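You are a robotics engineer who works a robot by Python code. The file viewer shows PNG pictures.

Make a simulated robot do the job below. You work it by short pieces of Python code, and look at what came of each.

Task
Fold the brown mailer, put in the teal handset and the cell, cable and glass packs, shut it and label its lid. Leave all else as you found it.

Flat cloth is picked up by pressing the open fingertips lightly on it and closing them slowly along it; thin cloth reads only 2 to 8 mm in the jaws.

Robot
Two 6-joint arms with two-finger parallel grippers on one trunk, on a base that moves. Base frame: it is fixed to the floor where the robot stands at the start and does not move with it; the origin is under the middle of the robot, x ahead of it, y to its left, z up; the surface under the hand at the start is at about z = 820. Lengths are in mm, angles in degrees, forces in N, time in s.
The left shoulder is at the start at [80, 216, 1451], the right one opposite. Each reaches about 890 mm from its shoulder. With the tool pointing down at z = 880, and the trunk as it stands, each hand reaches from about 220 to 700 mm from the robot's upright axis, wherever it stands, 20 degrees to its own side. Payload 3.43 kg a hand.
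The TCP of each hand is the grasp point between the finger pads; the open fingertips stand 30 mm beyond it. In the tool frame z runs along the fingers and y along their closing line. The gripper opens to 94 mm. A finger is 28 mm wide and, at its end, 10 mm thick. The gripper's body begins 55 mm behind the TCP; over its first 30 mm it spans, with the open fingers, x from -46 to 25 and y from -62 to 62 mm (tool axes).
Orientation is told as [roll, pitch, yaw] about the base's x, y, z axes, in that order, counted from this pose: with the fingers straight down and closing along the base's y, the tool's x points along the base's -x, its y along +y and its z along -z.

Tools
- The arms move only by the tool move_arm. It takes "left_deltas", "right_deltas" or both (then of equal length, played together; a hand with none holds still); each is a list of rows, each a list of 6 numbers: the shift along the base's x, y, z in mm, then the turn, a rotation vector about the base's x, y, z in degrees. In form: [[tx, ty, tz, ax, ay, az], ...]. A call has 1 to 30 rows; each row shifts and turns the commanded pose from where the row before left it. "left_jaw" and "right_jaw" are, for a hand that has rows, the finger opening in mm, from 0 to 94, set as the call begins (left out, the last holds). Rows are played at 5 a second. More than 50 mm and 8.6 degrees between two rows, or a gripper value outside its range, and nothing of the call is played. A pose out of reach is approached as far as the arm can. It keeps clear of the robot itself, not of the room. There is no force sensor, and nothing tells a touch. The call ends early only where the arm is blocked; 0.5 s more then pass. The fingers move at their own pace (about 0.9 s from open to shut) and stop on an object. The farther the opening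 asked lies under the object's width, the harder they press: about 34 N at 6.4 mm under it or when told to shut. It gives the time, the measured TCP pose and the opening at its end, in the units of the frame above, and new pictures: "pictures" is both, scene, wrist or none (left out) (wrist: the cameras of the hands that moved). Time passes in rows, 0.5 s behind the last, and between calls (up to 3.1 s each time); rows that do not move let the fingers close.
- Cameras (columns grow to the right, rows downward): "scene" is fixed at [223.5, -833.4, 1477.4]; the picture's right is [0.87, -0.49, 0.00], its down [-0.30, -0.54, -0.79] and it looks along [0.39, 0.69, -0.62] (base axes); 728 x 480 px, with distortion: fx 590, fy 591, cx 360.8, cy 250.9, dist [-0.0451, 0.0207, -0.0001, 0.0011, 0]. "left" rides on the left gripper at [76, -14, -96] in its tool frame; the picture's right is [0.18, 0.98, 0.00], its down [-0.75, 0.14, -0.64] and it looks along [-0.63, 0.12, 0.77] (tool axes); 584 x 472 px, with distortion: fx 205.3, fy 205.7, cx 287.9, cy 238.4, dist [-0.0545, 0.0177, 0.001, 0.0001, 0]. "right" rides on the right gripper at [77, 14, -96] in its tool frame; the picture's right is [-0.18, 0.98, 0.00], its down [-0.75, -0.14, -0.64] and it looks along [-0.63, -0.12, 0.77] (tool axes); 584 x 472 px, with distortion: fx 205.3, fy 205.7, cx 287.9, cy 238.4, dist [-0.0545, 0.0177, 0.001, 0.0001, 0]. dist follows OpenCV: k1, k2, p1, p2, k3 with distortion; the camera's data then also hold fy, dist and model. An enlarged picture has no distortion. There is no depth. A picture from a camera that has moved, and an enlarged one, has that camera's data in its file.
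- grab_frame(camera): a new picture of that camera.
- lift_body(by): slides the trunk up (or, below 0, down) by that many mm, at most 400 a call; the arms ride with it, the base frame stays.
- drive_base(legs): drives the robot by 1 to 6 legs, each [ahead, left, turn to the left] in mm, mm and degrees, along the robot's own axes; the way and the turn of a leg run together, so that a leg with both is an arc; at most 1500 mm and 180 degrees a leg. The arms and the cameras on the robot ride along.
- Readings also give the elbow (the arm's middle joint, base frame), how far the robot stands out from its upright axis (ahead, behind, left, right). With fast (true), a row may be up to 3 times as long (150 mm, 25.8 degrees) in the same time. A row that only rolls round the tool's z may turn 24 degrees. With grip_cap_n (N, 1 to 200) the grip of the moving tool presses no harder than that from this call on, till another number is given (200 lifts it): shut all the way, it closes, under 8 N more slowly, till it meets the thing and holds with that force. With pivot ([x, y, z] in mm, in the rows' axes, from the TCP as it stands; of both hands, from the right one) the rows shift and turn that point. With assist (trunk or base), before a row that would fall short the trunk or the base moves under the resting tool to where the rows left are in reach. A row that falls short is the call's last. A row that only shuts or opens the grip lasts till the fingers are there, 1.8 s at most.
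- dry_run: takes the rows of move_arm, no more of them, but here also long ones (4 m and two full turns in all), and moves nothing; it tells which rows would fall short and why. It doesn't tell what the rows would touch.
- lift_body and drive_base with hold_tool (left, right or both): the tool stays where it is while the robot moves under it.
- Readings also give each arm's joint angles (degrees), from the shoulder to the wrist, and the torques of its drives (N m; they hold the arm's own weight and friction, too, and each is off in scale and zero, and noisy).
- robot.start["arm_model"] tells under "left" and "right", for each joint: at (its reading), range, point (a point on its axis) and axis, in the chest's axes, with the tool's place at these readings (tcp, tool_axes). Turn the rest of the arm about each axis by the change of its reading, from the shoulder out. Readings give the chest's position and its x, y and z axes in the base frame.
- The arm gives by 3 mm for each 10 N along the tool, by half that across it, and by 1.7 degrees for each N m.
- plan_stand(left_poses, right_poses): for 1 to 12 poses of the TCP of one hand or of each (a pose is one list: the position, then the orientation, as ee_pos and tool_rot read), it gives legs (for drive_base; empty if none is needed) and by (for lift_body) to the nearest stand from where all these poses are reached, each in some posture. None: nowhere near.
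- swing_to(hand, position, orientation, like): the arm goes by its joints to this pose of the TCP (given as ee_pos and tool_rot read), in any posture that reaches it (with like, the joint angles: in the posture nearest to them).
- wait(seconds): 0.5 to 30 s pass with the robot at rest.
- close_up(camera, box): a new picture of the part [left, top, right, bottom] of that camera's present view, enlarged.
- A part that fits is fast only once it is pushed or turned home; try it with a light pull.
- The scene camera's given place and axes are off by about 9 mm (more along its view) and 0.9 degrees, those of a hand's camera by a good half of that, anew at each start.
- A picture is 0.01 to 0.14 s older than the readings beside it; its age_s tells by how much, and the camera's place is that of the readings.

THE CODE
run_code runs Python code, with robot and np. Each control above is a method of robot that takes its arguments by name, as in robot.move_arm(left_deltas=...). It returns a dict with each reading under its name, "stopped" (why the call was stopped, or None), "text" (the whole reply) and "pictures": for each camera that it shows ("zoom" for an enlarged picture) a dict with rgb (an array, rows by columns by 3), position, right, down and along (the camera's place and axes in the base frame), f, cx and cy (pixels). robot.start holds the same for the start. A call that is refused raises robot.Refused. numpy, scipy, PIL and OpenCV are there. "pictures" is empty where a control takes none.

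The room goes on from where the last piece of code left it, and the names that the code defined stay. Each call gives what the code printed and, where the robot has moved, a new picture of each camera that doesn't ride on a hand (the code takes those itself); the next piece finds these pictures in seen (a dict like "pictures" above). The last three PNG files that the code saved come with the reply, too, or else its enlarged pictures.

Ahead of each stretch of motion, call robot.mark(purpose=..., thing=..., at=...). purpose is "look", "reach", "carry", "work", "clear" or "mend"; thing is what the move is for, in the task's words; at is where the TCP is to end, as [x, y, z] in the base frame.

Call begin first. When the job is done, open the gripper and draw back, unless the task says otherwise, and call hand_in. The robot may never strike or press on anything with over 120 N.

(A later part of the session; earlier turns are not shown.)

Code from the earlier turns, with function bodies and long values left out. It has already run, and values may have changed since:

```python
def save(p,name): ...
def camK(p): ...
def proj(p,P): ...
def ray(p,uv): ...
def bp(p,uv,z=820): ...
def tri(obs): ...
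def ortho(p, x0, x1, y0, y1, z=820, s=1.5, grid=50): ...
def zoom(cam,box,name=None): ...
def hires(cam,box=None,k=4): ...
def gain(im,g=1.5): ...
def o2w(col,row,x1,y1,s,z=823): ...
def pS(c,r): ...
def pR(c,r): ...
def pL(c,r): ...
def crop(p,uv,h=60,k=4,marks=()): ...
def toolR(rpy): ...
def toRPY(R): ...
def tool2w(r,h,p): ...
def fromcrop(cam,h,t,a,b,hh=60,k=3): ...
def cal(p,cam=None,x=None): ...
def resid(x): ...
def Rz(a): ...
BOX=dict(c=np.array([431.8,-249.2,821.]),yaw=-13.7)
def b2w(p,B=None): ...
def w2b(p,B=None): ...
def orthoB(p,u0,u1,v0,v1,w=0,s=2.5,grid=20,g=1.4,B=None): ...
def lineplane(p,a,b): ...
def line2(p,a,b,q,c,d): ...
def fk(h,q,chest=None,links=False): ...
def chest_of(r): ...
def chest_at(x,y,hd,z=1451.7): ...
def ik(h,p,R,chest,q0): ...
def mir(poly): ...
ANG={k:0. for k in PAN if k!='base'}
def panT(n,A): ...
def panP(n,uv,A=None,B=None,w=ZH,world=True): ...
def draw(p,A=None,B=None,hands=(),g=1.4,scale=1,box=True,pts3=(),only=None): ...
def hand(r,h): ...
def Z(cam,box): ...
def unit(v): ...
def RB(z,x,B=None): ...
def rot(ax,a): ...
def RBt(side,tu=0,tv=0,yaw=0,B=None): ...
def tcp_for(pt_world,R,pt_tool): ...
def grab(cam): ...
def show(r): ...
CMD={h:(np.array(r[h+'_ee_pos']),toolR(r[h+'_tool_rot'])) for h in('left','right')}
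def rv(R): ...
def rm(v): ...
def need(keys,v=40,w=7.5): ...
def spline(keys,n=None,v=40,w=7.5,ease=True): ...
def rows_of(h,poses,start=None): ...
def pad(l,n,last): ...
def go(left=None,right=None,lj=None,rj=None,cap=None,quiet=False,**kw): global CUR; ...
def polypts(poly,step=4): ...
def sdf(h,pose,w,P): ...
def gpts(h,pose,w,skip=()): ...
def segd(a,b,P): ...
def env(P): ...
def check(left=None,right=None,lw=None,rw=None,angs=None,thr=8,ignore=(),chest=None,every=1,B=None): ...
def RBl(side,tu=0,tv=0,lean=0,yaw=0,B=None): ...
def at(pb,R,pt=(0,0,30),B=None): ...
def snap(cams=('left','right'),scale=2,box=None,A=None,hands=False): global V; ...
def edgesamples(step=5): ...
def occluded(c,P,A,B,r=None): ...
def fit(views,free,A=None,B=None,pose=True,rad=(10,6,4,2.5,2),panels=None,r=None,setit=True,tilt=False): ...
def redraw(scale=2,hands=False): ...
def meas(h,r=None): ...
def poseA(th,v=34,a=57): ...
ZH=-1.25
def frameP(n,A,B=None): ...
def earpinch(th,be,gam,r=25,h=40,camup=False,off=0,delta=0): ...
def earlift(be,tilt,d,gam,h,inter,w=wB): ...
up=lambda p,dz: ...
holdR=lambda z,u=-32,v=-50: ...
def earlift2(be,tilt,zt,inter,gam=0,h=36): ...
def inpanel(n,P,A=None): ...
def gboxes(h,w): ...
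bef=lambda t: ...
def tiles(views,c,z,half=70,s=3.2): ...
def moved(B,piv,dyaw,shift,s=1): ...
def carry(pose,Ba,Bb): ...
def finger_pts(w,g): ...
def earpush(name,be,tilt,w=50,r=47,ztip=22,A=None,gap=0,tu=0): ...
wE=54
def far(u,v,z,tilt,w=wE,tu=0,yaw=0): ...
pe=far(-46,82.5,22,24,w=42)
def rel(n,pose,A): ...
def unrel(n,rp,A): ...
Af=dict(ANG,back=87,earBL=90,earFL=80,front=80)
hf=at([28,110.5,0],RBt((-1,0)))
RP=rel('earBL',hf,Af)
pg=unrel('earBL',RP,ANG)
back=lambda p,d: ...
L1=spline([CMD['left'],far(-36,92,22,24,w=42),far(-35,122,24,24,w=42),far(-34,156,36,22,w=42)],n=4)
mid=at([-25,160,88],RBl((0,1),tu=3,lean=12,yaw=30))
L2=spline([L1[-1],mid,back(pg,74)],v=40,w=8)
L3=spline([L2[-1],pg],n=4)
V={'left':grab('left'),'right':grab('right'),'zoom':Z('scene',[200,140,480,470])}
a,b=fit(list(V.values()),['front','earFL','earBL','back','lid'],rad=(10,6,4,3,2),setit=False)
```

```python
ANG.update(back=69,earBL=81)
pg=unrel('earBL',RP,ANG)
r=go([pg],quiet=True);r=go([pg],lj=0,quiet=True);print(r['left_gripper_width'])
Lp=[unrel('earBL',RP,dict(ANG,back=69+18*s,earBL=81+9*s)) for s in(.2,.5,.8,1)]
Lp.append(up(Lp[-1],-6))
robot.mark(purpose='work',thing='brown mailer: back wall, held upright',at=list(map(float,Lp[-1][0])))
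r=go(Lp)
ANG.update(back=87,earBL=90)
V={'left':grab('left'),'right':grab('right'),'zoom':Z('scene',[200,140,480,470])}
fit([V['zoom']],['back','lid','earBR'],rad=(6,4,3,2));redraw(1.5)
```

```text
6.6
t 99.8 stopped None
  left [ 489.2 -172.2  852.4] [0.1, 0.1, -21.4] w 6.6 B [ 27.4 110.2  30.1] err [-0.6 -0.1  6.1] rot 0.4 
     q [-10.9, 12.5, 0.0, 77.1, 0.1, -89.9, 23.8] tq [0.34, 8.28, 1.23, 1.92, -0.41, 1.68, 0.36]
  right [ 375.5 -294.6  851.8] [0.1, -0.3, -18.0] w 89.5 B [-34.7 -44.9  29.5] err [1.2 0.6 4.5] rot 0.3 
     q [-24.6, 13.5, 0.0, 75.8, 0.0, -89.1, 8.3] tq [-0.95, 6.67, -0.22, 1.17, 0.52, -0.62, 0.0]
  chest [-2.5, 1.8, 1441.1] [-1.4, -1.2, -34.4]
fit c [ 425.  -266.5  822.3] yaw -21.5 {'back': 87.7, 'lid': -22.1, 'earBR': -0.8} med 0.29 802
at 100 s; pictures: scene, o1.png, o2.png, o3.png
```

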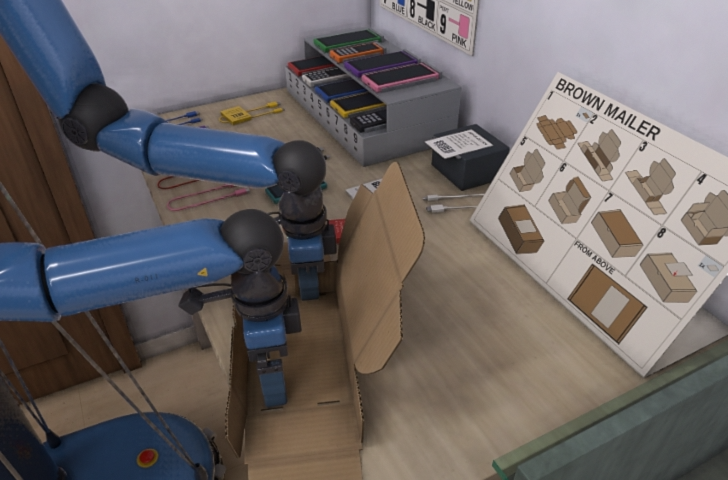

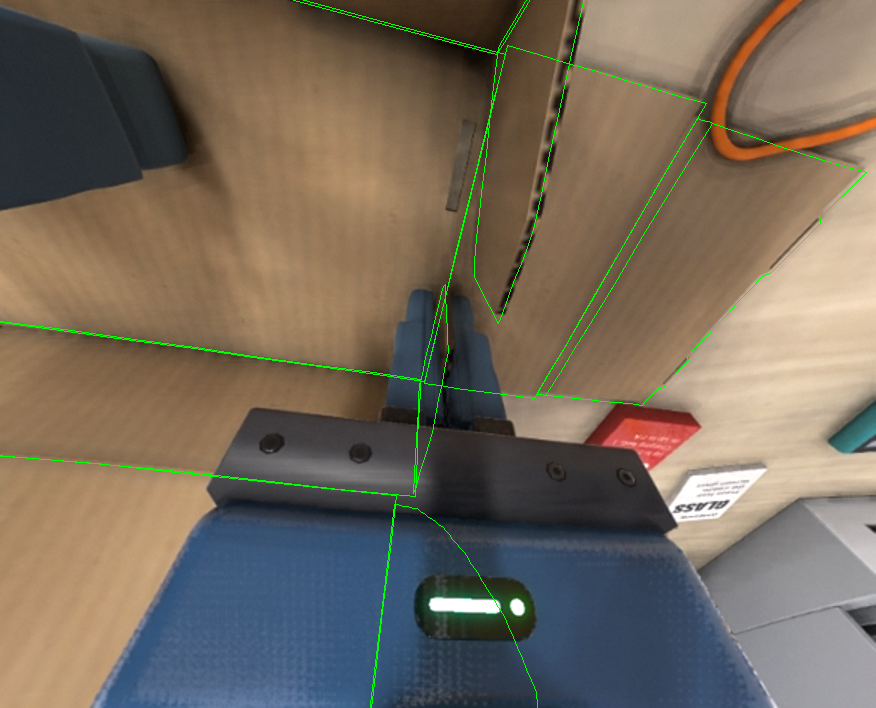

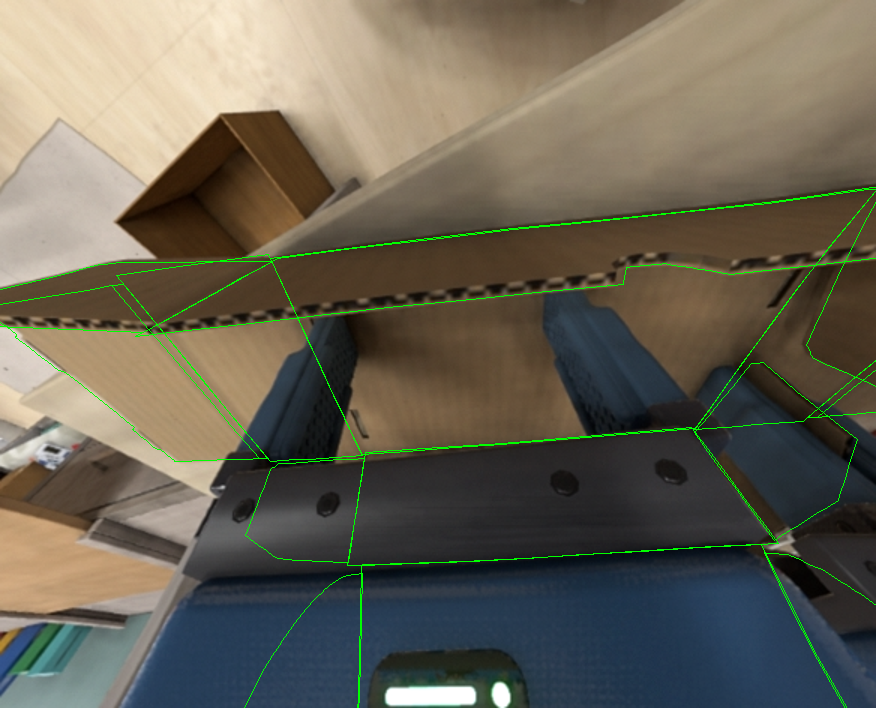

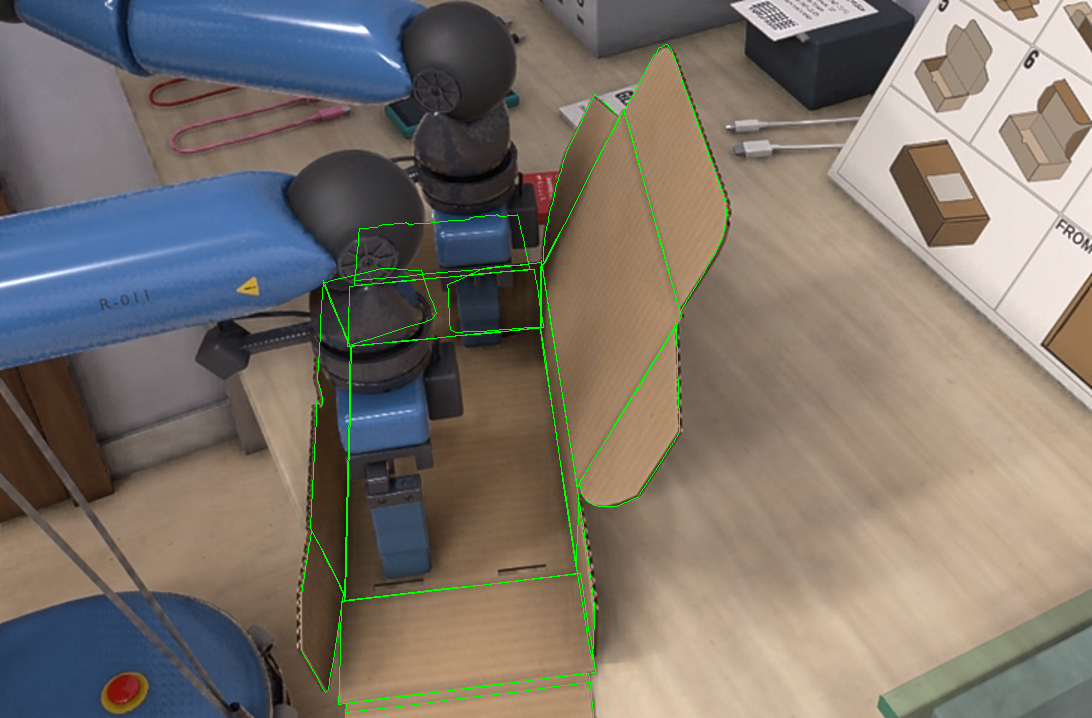

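```python
BOX['c'][:2]=[424.4,-265.9];BOX['yaw']=-21.4
ANG.update(back=87.7,lid=-22,earBR=-1,earFR=-7)
for b in(0,30,60,90,115,130,141):
    p,a=earpush('earBR',b,24,w=wE,r=50);print(b,w2b(p[0]+p[1]@[0,-wE/2,30]))
k=[CMD['right'],at([-28,-60,18],RBl((0,-1),lean=3,yaw=-76)),at([5,-135,32],RBl((0,-1),lean=16,yaw=-38)),far(52,-196,44,28,yaw=-8),far(84,-193,42,33),far(84,-162,28,36)]
R1=spline(k,v=40,w=8)
k2=[R1[-1],far(64,-160,25,33),far(47,-155,23,30),far(33,-144,22,27),far(26,-126,22,24),far(22,-107,22,24),far(27,-92,22,24),far(35,-82,22,24)]
R2=spline(k2,n=8)
check(None,R1,rw=[85,75,65]+[wE]*30,ignore=('base','outR','earBL','outL'),thr=12)
check(None,R2,rw=wE,ignore=('base','outR','earBL','outL','earBR'),thr=12)
print(robot.dry_run(right_deltas=rows_of('right',R1+R2))['text'])
```

```text
0 [  77.14 -139.65   22.  ]
30 [  49.45 -164.11   22.  ]
60 [  29.75 -148.62   22.  ]
90 [  19.92 -124.04   22.  ]
115 [  16.01 -102.62   22.  ]
130 [ 21.88 -90.5   22.  ]
141 [ 28.29 -82.69  22.  ]
 0 |L J[-11  13  76   0 -89  24] lid:bk 6.5 dustL:bk 6.5 table -3.5 |R J[-24  13  78   0 -90   3] table 9.0
 1 |L J[-11  13  76   0 -89  24] lid:bk 6.5 dustL:bk 6.5 table -3.5 |R J[-22  12  81   1 -90  -6]
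 2 |L J[-11  13  76   0 -89  24] lid:bk 6.5 dustL:bk 6.5 table -3.5 |R J[-19  11  83   2 -89 -16]
 3 |L J[-11  13  76   0 -89  24] lid:bk 6.5 dustL:bk 6.5 table -3.5 |R J[-16  11  84   5 -87 -26]
 4 |L J[-11  13  76   0 -89  24] lid:bk 6.5 dustL:bk 6.5 table -3.5 |R J[-13  11  84   7 -86 -37]
 5 |L J[-11  13  76   0 -89  24] lid:bk 6.5 dustL:bk 6.5 table -3.5 |R J[-10  11  83  10 -86 -47]
 6 |L J[-11  13  76   0 -89  24] lid:bk 6.5 dustL:bk 6.5 table -3.5 |R J[ -6  12  82  13 -86 -58]
 7 |L J[-11  13  76   0 -89  24] lid:bk 6.5 dustL:bk 6.5 table -3.5 |R J[ -3  14  79  18 -87 -69]
 8 |L J[-11  13  76   0 -89  24] lid:bk 6.5 dustL:bk 6.5 table -3.5 |R J[  1  17  75  21 -89 -79]
 9 |L J[-11  13  76   0 -89  24] lid:bk 6.5 dustL:bk 6.5 table -3.5 |R J[  4  20  70  24 -90 -89]
10 |L J[-11  13  76   0 -89  24] lid:bk 6.5 dustL:bk 6.5 table -3.5 |R J[  6  24  63  27 -92 -99] earBR:tip 11.9
11 |L J[-11  13  76   0 -89  24] lid:bk 6.5 dustL:bk 6.5 table -3.5 |R J[   7   32   48   29  -90 -109] earBR:tip 6.8
12 |L J[-11  13  76   0 -89  24] lid:bk 6.5 dustL:bk 6.5 table -3.5 |R J[   6   42   27   33  -83 -117]
13 |L J[-11  13  76   0 -89  24] lid:bk 6.5 dustL:bk 6.5 table -3.5 |R J[   5   41   26   34  -82 -117] earBR:rib 7.5
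 0 |L J[-11  13  76   0 -89  24] lid:bk 6.5 dustL:bk 6.5 table -3.5 |R J[   4   36   37   33  -86 -114]
 1 |L J[-11  13  76   0 -89  24] lid:bk 6.5 dustL:bk 6.5 table -3.5 |R J[   4   30   49   30  -89 -110]
 2 |L J[-11  13  76   0 -89  24] lid:bk 6.5 dustL:bk 6.5 table -3.5 |R J[   2   25   58   28  -91 -107]
 3 |L J[-11  13  76   0 -89  24] lid:bk 6.5 dustL:bk 6.5 table -3.5 |R J[   0   21   64   25  -91 -103]
 4 |L J[-11  13  76   0 -89  24] lid:bk 6.5 dustL:bk 6.5 table -3.5 |R J[  -3   19   68   24  -91 -100]
 5 |L J[-11  13  76   0 -89  24] lid:bk 6.5 dustL:bk 6.5 table -3.5 |R J[ -5  18  69  24 -91 -98]
 6 |L J[-11  13  76   0 -89  24] lid:bk 6.5 dustL:bk 6.5 table -3.5 |R J[ -7  19  68  24 -90 -97]
 7 |L J[-11  13  76   0 -89  24] lid:bk 6.5 dustL:bk 6.5 table -3.5 |R J[ -8  20  66  24 -89 -96]
every row is in reach
at 100 s; pictures: scene
```

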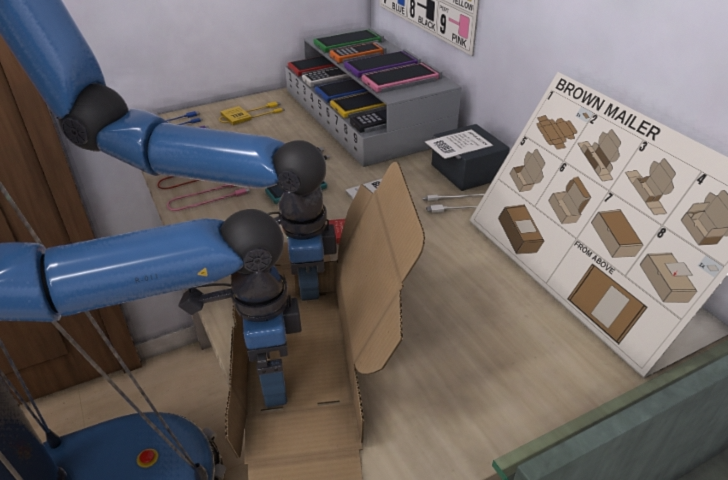

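```python
k2=[R1[-1],far(64,-161,25,33),far(46,-158,23,30),far(30,-146,22,27),far(21,-124,22,24),far(17,-103,22,24),far(22,-90.5,22,24),far(29.5,-82.3,22,24)]
R2=spline(k2,n=8)
robot.mark(purpose='reach',thing='brown mailer: right back ear',at=list(map(float,R1[-1][0])))
r=go(None,R1,rj=wE,quiet=True)
robot.mark(purpose='work',thing='brown mailer: right back ear',at=list(map(float,R2[-1][0])))
r=go(None,R2);CUR=robot.wait(seconds=3)
ANG.update(earBR=141)
V={'left':grab('left'),'right':grab('right'),'zoom':Z('scene',[200,140,480,470])}
fit(list(V.values()),['back','lid','earBR','front'],rad=(8,6,4,3,2));redraw(1.5)
```

```text
t 105.7 stopped None
  left [ 490.1 -172.3  852.7] [0.1, 0.0, -21.1] w 6.6 B [ 27.  111.1  30.4] err [ 0.3 -0.2  6.4] rot 0.1 
     q [-10.9, 12.5, 0.0, 77.3, 0.1, -89.9, 24.1] tq [0.41, 7.32, 1.32, 2.48, -0.38, 1.44, 0.21]
  right [ 391.3 -354.9  870.4] [-0.1, -24.1, 68.9] w 53.3 B [  1.7 -94.9  48.1] err [-0.9 -0.1 -1.3] rot 0.3 
     q [-7.6, 19.0, 0.0, 68.1, 24.0, -89.7, -96.2] tq [0.13, 16.02, -0.31, 6.72, 0.61, 0.27, 0.07]
  chest [-1.1, 1.2, 1441.6] [-1.5, -1.2, -34.4]
fit c [ 425.  -268.7  822.3] yaw -21.0 {'back': 87.2, 'lid': -21.5, 'earBR': 140.3, 'front': 78.9} med 0.34 1178
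at 109 s; pictures: scene, o1.png, o2.png, o3.png
```

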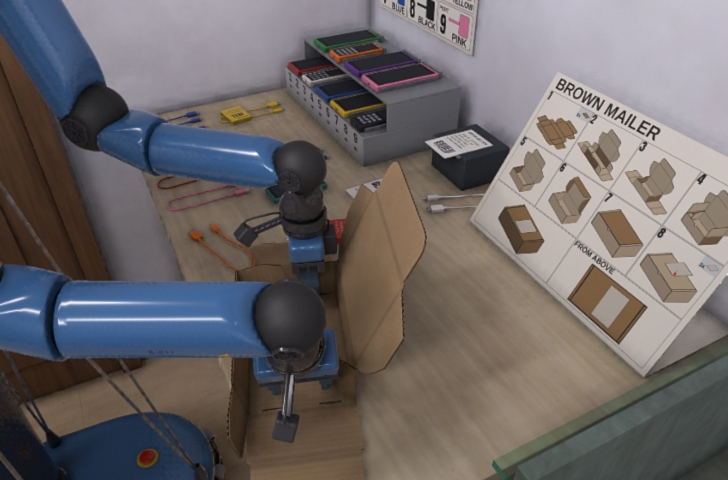

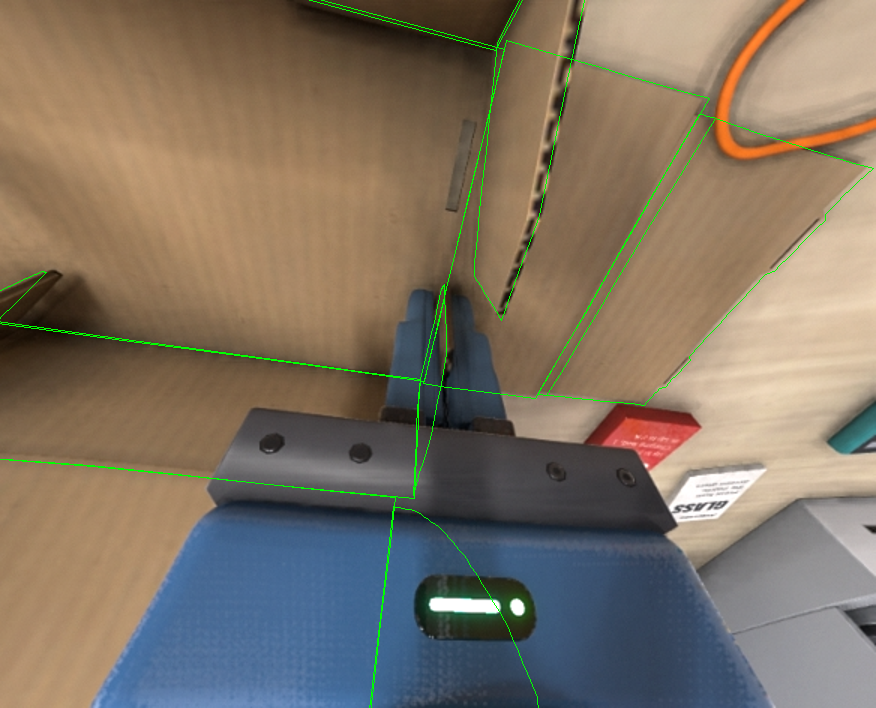

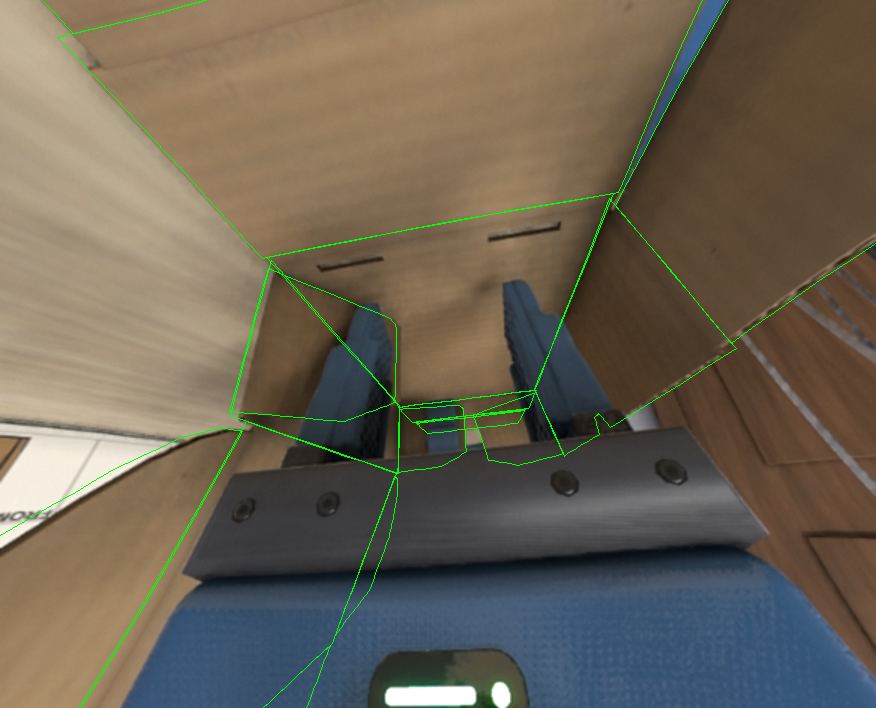

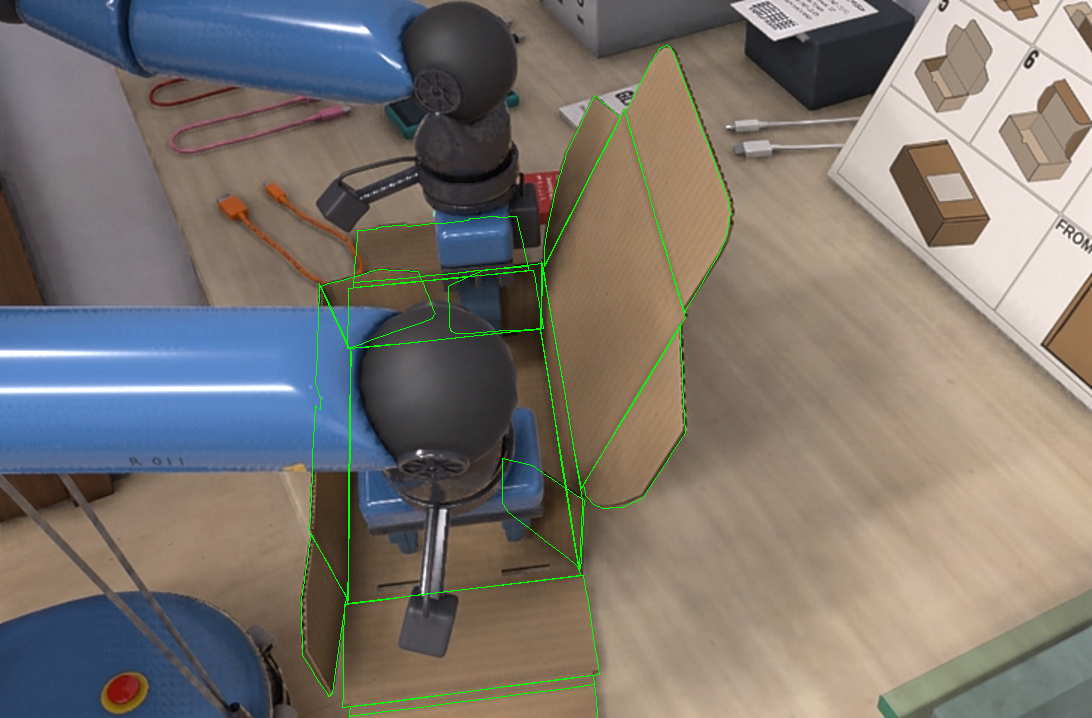

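```python
BOX['c'][:2]=[424.7,-266.3];BOX['yaw']=-21.2
ANG.update(earBR=82,front=80)
k=[CMD['right'],far(17,-108,22,24),far(4,-160,28,24),far(-30,-200,38,24),far(-98,-200,36,24),far(-109,-162,22,24)]
R1=spline(k,v=42)
k2=[R1[-1],far(-80,-160,22,24),far(-57,-157,22,24),far(-37,-147,22,24),far(-29,-128,22,24),far(-25,-109,22,24),far(-30,-92,22,24),far(-41,-79,22,24)]
R2=spline(k2,n=8)
check(None,R1,rw=wE,ignore=('base','outR','earBL','outL','lid','dustL'),thr=12)
p,a=earpush('earFR',141,24,w=wE,r=50);print(w2b(p[0]+p[1]@[0,-wE/2,30]))
print(robot.dry_run(right_deltas=rows_of('right',R1+R2))['text'])
```

```text
0 |L J[-11  12  76   0 -89  24] table -3.5 |R J[ -5  18  70  24 -91 -99] earBR:fin -7.3
 1 |L J[-11  12  76   0 -89  24] table -3.5 |R J[   0   17   71   23  -94 -103]
 2 |L J[-11  12  76   0 -89  24] table -3.5 |R J[   5   16   75   23  -98 -107] earFR:tip 11.9
 3 |L J[-11  12  76   0 -89  24] table -3.5 |R J[  10   12   81   22 -102 -110]
 4 |L J[-11  12  76   0 -89  24] table -3.5 |R J[  13    5   90   22 -105 -112]
 5 |L J[-11  12  76   0 -89  24] table -3.5 |R J[  10    1   93   23 -103 -110] earFR:tip 7.4
 6 |L J[-11  12  76   0 -89  24] table -3.5 |R J[   8   -1   94   23 -101 -108] earFR:fin 6.5
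[-41.76 -82.81  22.  ]
every row is in reach
at 109 s; pictures: scene
```

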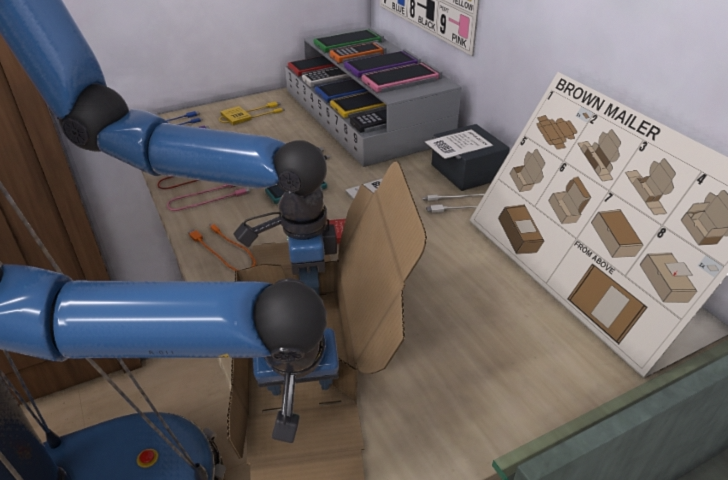

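```python
k2=[R1[-1],far(-80,-160,22,24),far(-57,-157,22,24),far(-37,-147,22,24),far(-30,-128,22,24),far(-28,-109,22,24),far(-31,-93,22,24),far(-36,-83,22,24)]
R2=spline(k2,n=8)
robot.mark(purpose='reach',thing='brown mailer: right front ear',at=list(map(float,R1[-1][0])))
r=go(None,R1,quiet=True)
pe=far(-44,-82,22,24,w=41)
robot.mark(purpose='work',thing='brown mailer: right front ear',at=list(map(float,pe[0])))
r=go(None,R2,quiet=True);r=go(None,[pe],rj=42);CUR=robot.wait(seconds=3)
ANG.update(earFR=141)
V={'left':grab('left'),'right':grab('right'),'zoom':Z('scene',[200,140,480,470])}
fit(list(V.values()),['earBR','earFR','front'],rad=(8,6,4,3,2),pose=False);redraw(1.5)
```

```text
t 113.5 stopped None
  left [ 491.2 -173.4  852.7] [-0.2, -0.1, -20.6] w 6.6 B [ 28.4 110.7  30.4] err [ 1.4 -1.3  6.4] rot 0.5 
     q [-10.8, 12.5, 0.0, 77.2, 0.2, -89.8, 24.4] tq [0.02, 6.98, 1.31, 1.56, -0.41, 0.91, -0.07]
  right [ 329.9 -331.8  871.3] [-0.3, -24.0, 68.9] w 41.8 B [-64.7 -95.3  49. ] err [-0.6 -1.  -0.4] rot 0.3 
     q [-6.6, 7.5, 0.0, 84.0, 24.0, -93.8, -95.4] tq [0.08, 11.4, -0.18, 5.89, 0.58, 0.06, 0.08]
  chest [-0.9, 1.0, 1442.0] [-1.5, -1.2, -34.4]
fit c [ 424.7 -266.3  822.3] yaw -21.2 {'earBR': 75.3, 'earFR': 126.5, 'front': 80.3} med 0.57 1031
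at 117 s; pictures: scene, o1.png, o2.png, o3.png
```

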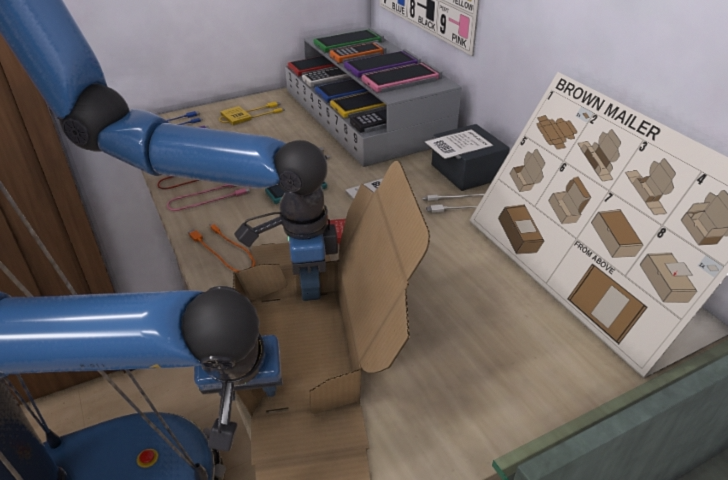

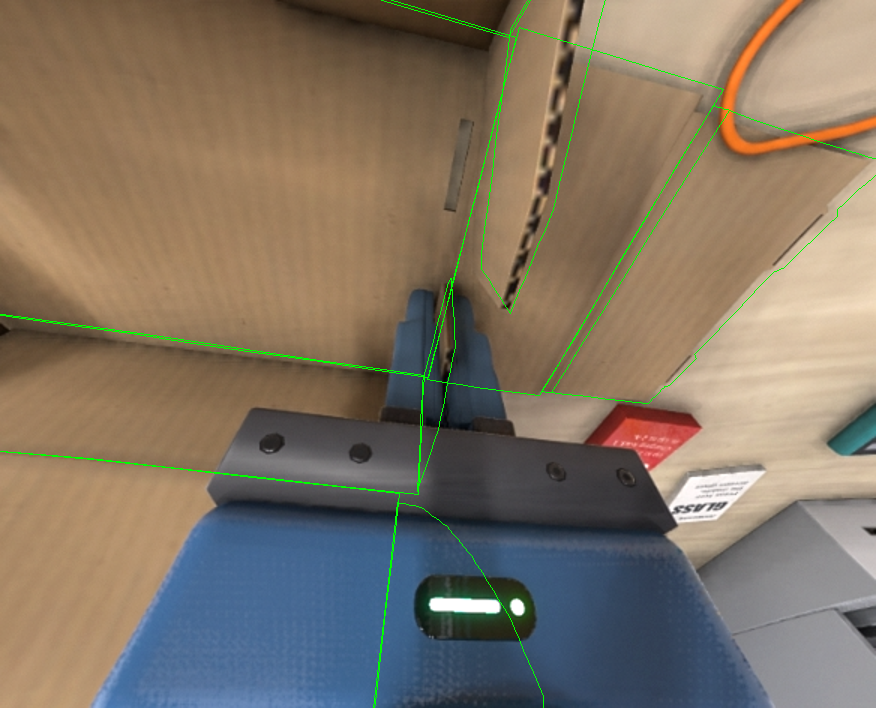

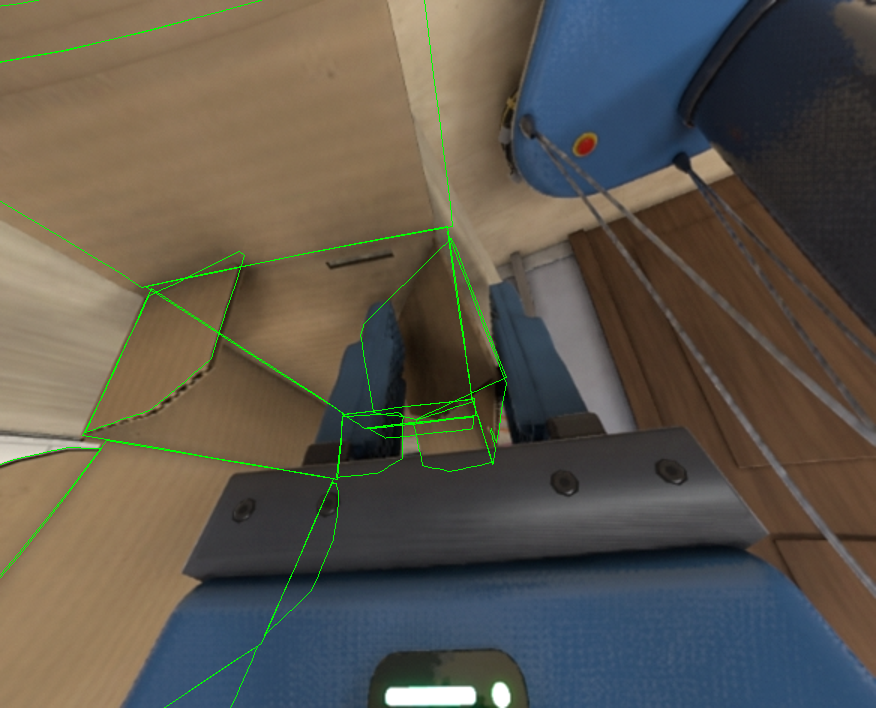

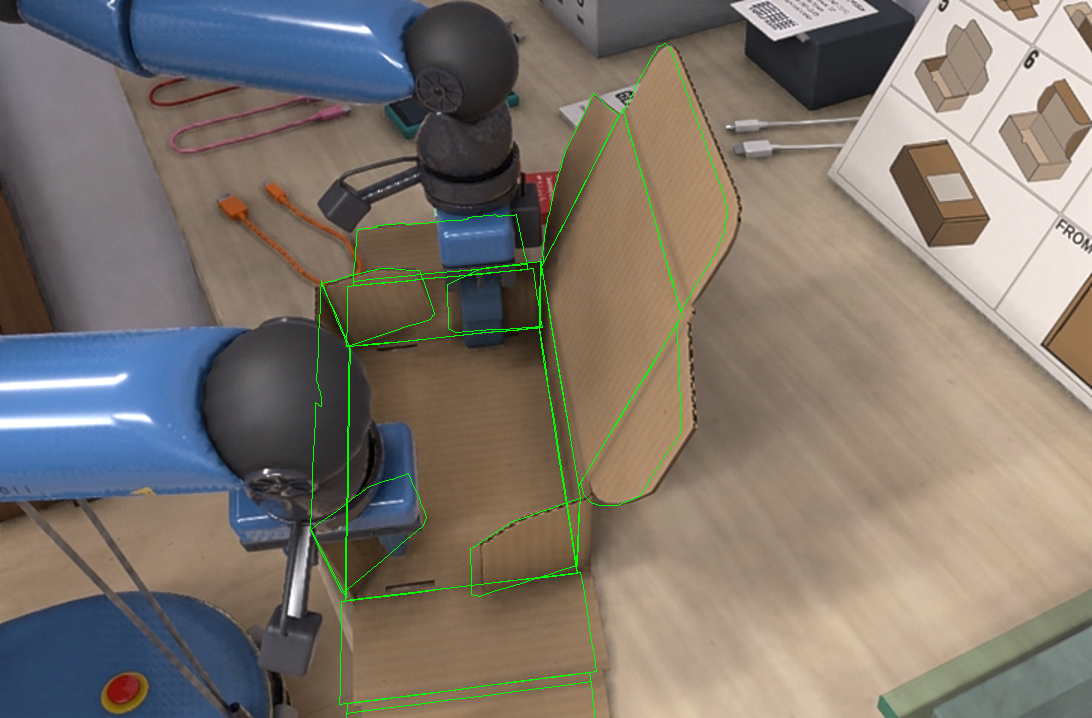

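```python
BOX['c'][:2]=[428,-268];BOX['yaw']=-19.5;ANG.update(earFR=143,earBR=80)
fit([V['zoom']],['back','lid','earBR','front','earFL'],rad=(8,6,4,3,2))
a,b=fit([V['right']],['earBR','earFR'],rad=(6,4,3,2),setit=False);ANG.update(earFR=a['earFR']);redraw(1.5)
```

```text
fit c [ 429.3 -270.   822.3] yaw -20.1 {'back': 88.4, 'lid': -22.7, 'earBR': 79.5, 'front': 73.6, 'earFL': 86.0} med 0.32 763
fit c [ 429.4 -267.2  822.3] yaw -20.0 {'earBR': 78.3, 'earFR': 138.9} med 0.26 246
at 117 s; pictures: o1.png, o2.png, o3.png
```

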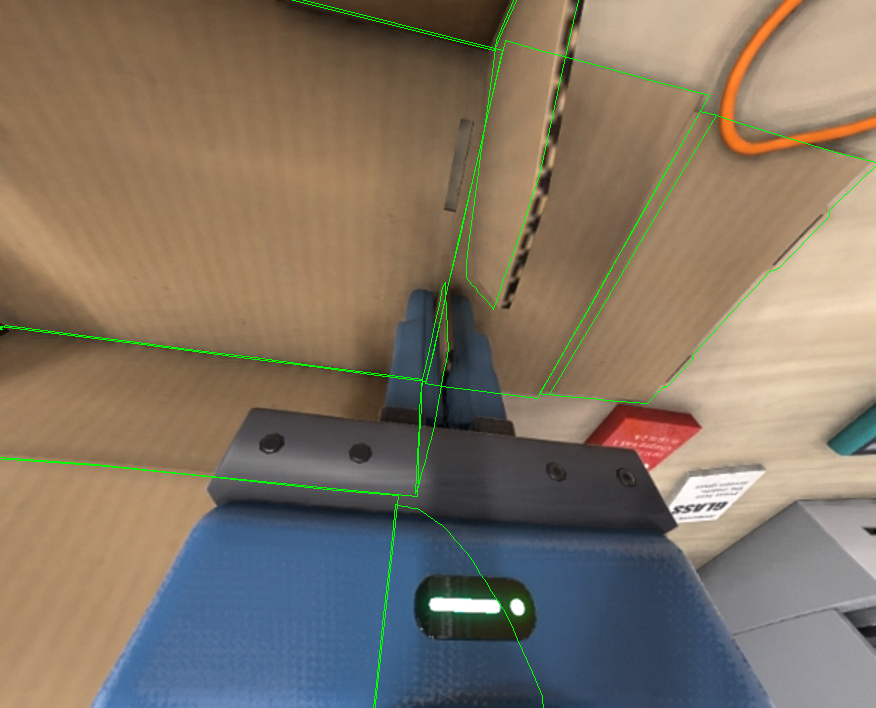

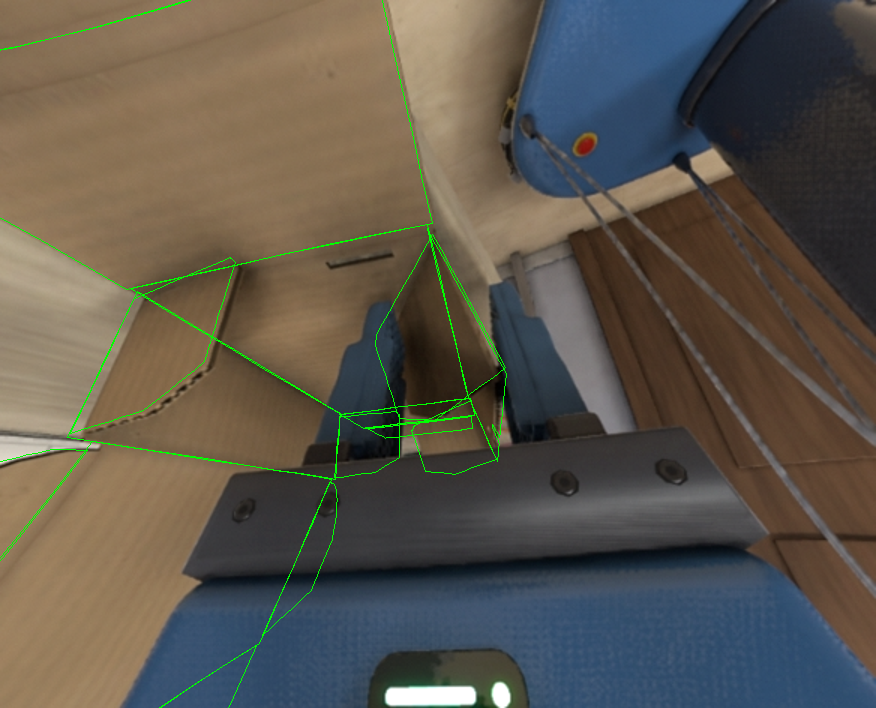

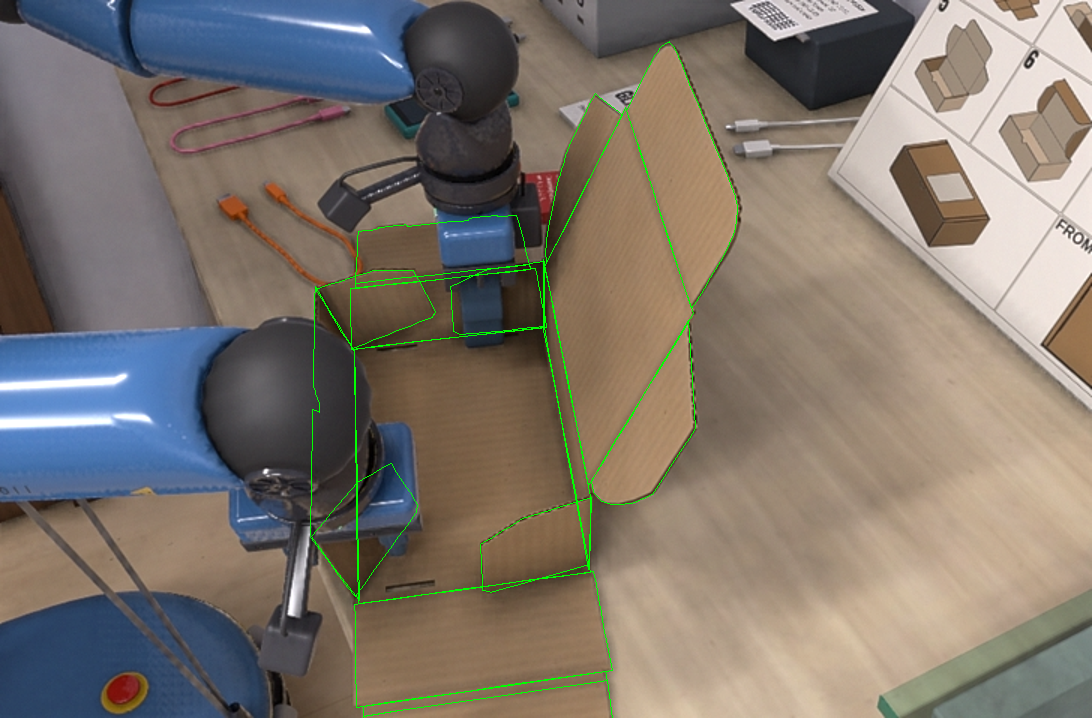

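```python
BOX['c'][:2]=[428.8,-267.8];BOX['yaw']=-20.05
ANG.update(earFR=80,earFL=82,front=80,earBR=79)
wR=66
def roll(sg,u,s,z,tilt,w=wR,pt='back',tu=0):
    """inboard finger's back (or pad) corner at distance s outside the side crease"""
    R=RBt((-1,0),tv=sg*tilt,tu=tu);y=-sg*(w/2+(10 if pt=='back' else 0))
    return at([u,sg*(113+s),z+ZH],R,(0,y,30))
print('edge',w2b(np.array([[309,-441,820],[307,-490,820]])))
E1=spline([CMD['right'],far(-34,-88,22,24,w=42),far(-34,-120,24,24,w=42),far(-36,-158,32,24,w=42)],n=4)
p1=roll(-1,-63,152,-13,35)
E2=spline([E1[-1],at([-70,-235,45],RBl((0,-1),lean=18,tv=-14,yaw=-45)),roll(-1,-64,160,14,33),p1],v=40,w=8)
K=[p1,roll(-1,-63,135,-11,35),roll(-1,-60,133,9,35),roll(-1,-45,122,44,35),roll(-1,-22,96,80,35),roll(-1,-6,70,90,35),roll(-1,0,40,75,33),roll(-1,0,18,62,28),roll(-1,0,1,60,25)]
W1=spline(K,v=24)
check(None,E1+E2,rw=[42]*4+[55]+[wR]*30,ignore=('base','earBL','outL','lid','dustL'),thr=10)
check(None,W1,rw=wR,ignore=('base','earBL','outL','lid','dustL','outR','rimR','inR'),thr=12)
print(robot.dry_run(right_deltas=rows_of('right',(E1+E2+W1)[:30]))['text'],len(E1+E2+W1))
```

```text
edge [[ -53.16 -203.78   -2.3 ]
 [ -38.24 -250.49   -2.3 ]]
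 0 |L J[-11  12  76   0 -89  24] table -3.5 |R J[ -6  11  80  24 -94 -97] front:fin -6.6 earFR:fin -6.6
 1 |L J[-11  12  76   0 -89  24] table -3.5 |R J[  -2   11   79   24  -95 -101] front:tip -1.3 earFR:tip -4.9
 2 |L J[-11  12  76   0 -89  24] table -3.5 |R J[   2   12   79   23  -98 -104]
 3 |L J[-11  12  76   0 -89  24] table -3.5 |R J[   3   13   79   23  -99 -105]
 4 |L J[-11  12  76   0 -89  24] table -3.5 |R J[   5   12   80   24  -99 -102]
 5 |L J[-11  12  76   0 -89  24] table -3.5 |R J[  8  11  82  25 -99 -97]
 6 |L J[-11  12  76   0 -89  24] table -3.5 |R J[ 10  10  83  27 -99 -91]
 7 |L J[-11  12  76   0 -89  24] table -3.5 |R J[ 13   9  84  28 -98 -86]
 8 |L J[-11  12  76   0 -89  24] table -3.5 |R J[ 15   9  84  29 -97 -80]
 9 |L J[-11  12  76   0 -89  24] table -3.5 |R J[ 17   9  85  29 -96 -74]
10 |L J[-11  12  76   0 -89  24] table -3.5 |R J[ 18  11  82  29 -97 -68]
11 |L J[-11  12  76   0 -89  24] table -3.5 |R J[ 19  14  78  28 -98 -63]
12 |L J[-11  12  76   0 -89  24] table -3.5 |R J[ 21  17  71  27 -99 -58]
13 |L J[-11  12  76   0 -89  24] table -3.5 |R J[ 22  21  64  26 -98 -53]
14 |L J[-11  12  76   0 -89  24] table -3.5 |R J[ 23  25  54  26 -96 -49]
15 |L J[-11  12  76   0 -89  24] table -3.5 |R J[ 23  30  43  25 -93 -45]
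16 |L J[-11  12  76   0 -89  24] table -3.5 |R J[ 23  39  22  26 -84 -46]
17 |L J[-11  12  76   0 -89  24] table -3.5 |R J[ 23  42  12  28 -77 -49] SHORT 7
 0 |L J[-11  12  76   0 -89  24] table -3.5 |R J[ 22  41  12  28 -78 -48] SHORT 1
 1 |L J[-11  12  76   0 -89  24] table -3.5 |R J[ 21  33  33  28 -89 -42]
 2 |L J[-11  12  76   0 -89  24] table -3.5 |R J[ 20  30  42  28 -94 -38]
 3 |L J[-11  12  76   0 -89  24] table -3.5 |R J[ 19  29  48  29 -97 -35]
 4 |L J[-11  12  76   0 -89  24] table -3.5 |R J[  17   29   52   30 -100  -31]
 5 |L J[-11  12  76   0 -89  24] table -3.5 |R J[  15   29   55   31 -101  -28]
 6 |L J[-11  12  76   0 -89  24] table -3.5 |R J[  13   29   57   31 -101  -25]
 7 |L J[-11  12  76   0 -89  24] table -3.5 |R J[ 10  28  57  31 -99 -23]
 8 |L J[-11  12  76   0 -89  24] table -3.5 |R J[  7  26  59  29 -97 -20]
 9 |L J[-11  12  76   0 -89  24] table -3.5 |R J[  3  23  64  25 -95 -16] earBR:tip 4.1 earFR:tip 1.7
10 |L J[-11  12  76   0 -89  24] table -3.5 |R J[  1  22  66  24 -95 -15] earBR:tip 0.1 earFR:tip -0.9
right hand would fall short: row 18 (row 18: the arm is stretched; short by 13.0 mm and 1.0 degrees; another posture of the arm reaches the last pose; with assist the robot looks for a place from which the rows are in reach) 29
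at 117 s; pictures: scene
```

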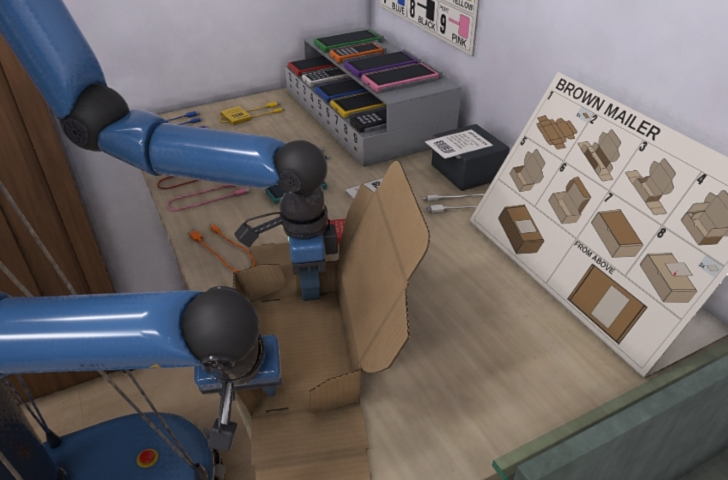

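```python
p1=roll(-1,-64,153,-15,27,tu=-12)
E2=spline([E1[-1],at([-70,-232,42],RBl((0,-1),lean=16,tv=-12,tu=-5,yaw=-45)),roll(-1,-66,162,12,26,tu=-11),p1],v=40,w=8)
K=[p1,roll(-1,-64,136,-13,27,tu=-12),roll(-1,-61,133,7,30,tu=-10),roll(-1,-45,122,43,34,tu=-5),roll(-1,-22,96,80,35),roll(-1,-6,70,90,35),roll(-1,0,40,75,33),roll(-1,0,18,62,28),roll(-1,0,1,60,25)]
W1=spline(K,v=24)
check(None,E2[-4:]+W1[:3],rw=wR,ignore=('base','earBL','outL','lid','dustL'),thr=10)
d=robot.dry_run(right_deltas=rows_of('right',(E1+E2+W1)[:30]))['text'];print(d)
if d.startswith('every'):
    robot.mark(purpose='reach',thing='brown mailer: right side wall',at=list(map(float,p1[0])))
    r=go(None,E1,quiet=True);r=go(None,E2,rj=wR)
    V={'left':grab('left'),'right':grab('right'),'zoom':Z('scene',[200,140,480,470])}
    a,b=fit([V['zoom'],V['right']],['back','lid','earBR','front','earFL','earFR'],rad=(8,6,4,3,2),setit=False);ANG.update(a);redraw(1.5)
```

```text
0 |L J[-11  12  76   0 -89  24] table -3.5 |R J[ 24  16  70  27 -91 -48]
 1 |L J[-11  12  76   0 -89  24] table -3.5 |R J[ 25  19  64  27 -90 -43]
 2 |L J[-11  12  76   0 -89  24] table -3.5 |R J[ 25  20  57  28 -86 -40]
 3 |L J[-11  12  76   0 -89  24] table -3.5 |R J[ 24  21  52  29 -82 -42]
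 4 |L J[-11  12  76   0 -89  24] table -3.5 |R J[ 23  19  56  29 -83 -40] inR:tip 2.2
 5 |L J[-11  12  76   0 -89  24] table -3.5 |R J[ 22  20  57  30 -88 -38] inR:tip 2.6
 6 |L J[-11  12  76   0 -89  24] table -3.5 |R J[ 21  23  56  30 -93 -36]
every row is in reach
t 121.4 stopped None
  left [ 491.5 -173.7  852.7] [-0.2, 0.0, -20.6] w 6.6 B [ 26.6 109.9  30.4] err [ 1.7 -1.6  6.4] rot 0.5 
     q [-10.8, 12.5, 0.0, 77.2, 0.2, -89.8, 24.4] tq [0.03, 6.69, 1.28, 1.32, -0.41, 0.78, -0.08]
  right [ 253.4 -541.7  812.1] [27.7, -10.7, -25.2] w 65.9 B [ -70.9 -317.4  -10.2] err [-0.5  0.4 -0.6] rot 0.4 
     q [24.3, 20.9, 0.0, 52.6, 28.8, -82.3, -42.1] tq [-0.33, 14.99, -0.39, 6.21, 0.64, -0.15, 0.14]
  chest [-0.7, 0.8, 1442.0] [-1.5, -1.2, -34.4]
fit c [ 429.3 -270.9  822.3] yaw -19.8 {'back': 87.9, 'lid': -22.2, 'earBR': 76.9, 'front': 77.8, 'earFL': 85.6, 'earFR': 80.2} med 0.36 1287
at 121 s; pictures: scene, o1.png, o2.png, o3.png
```

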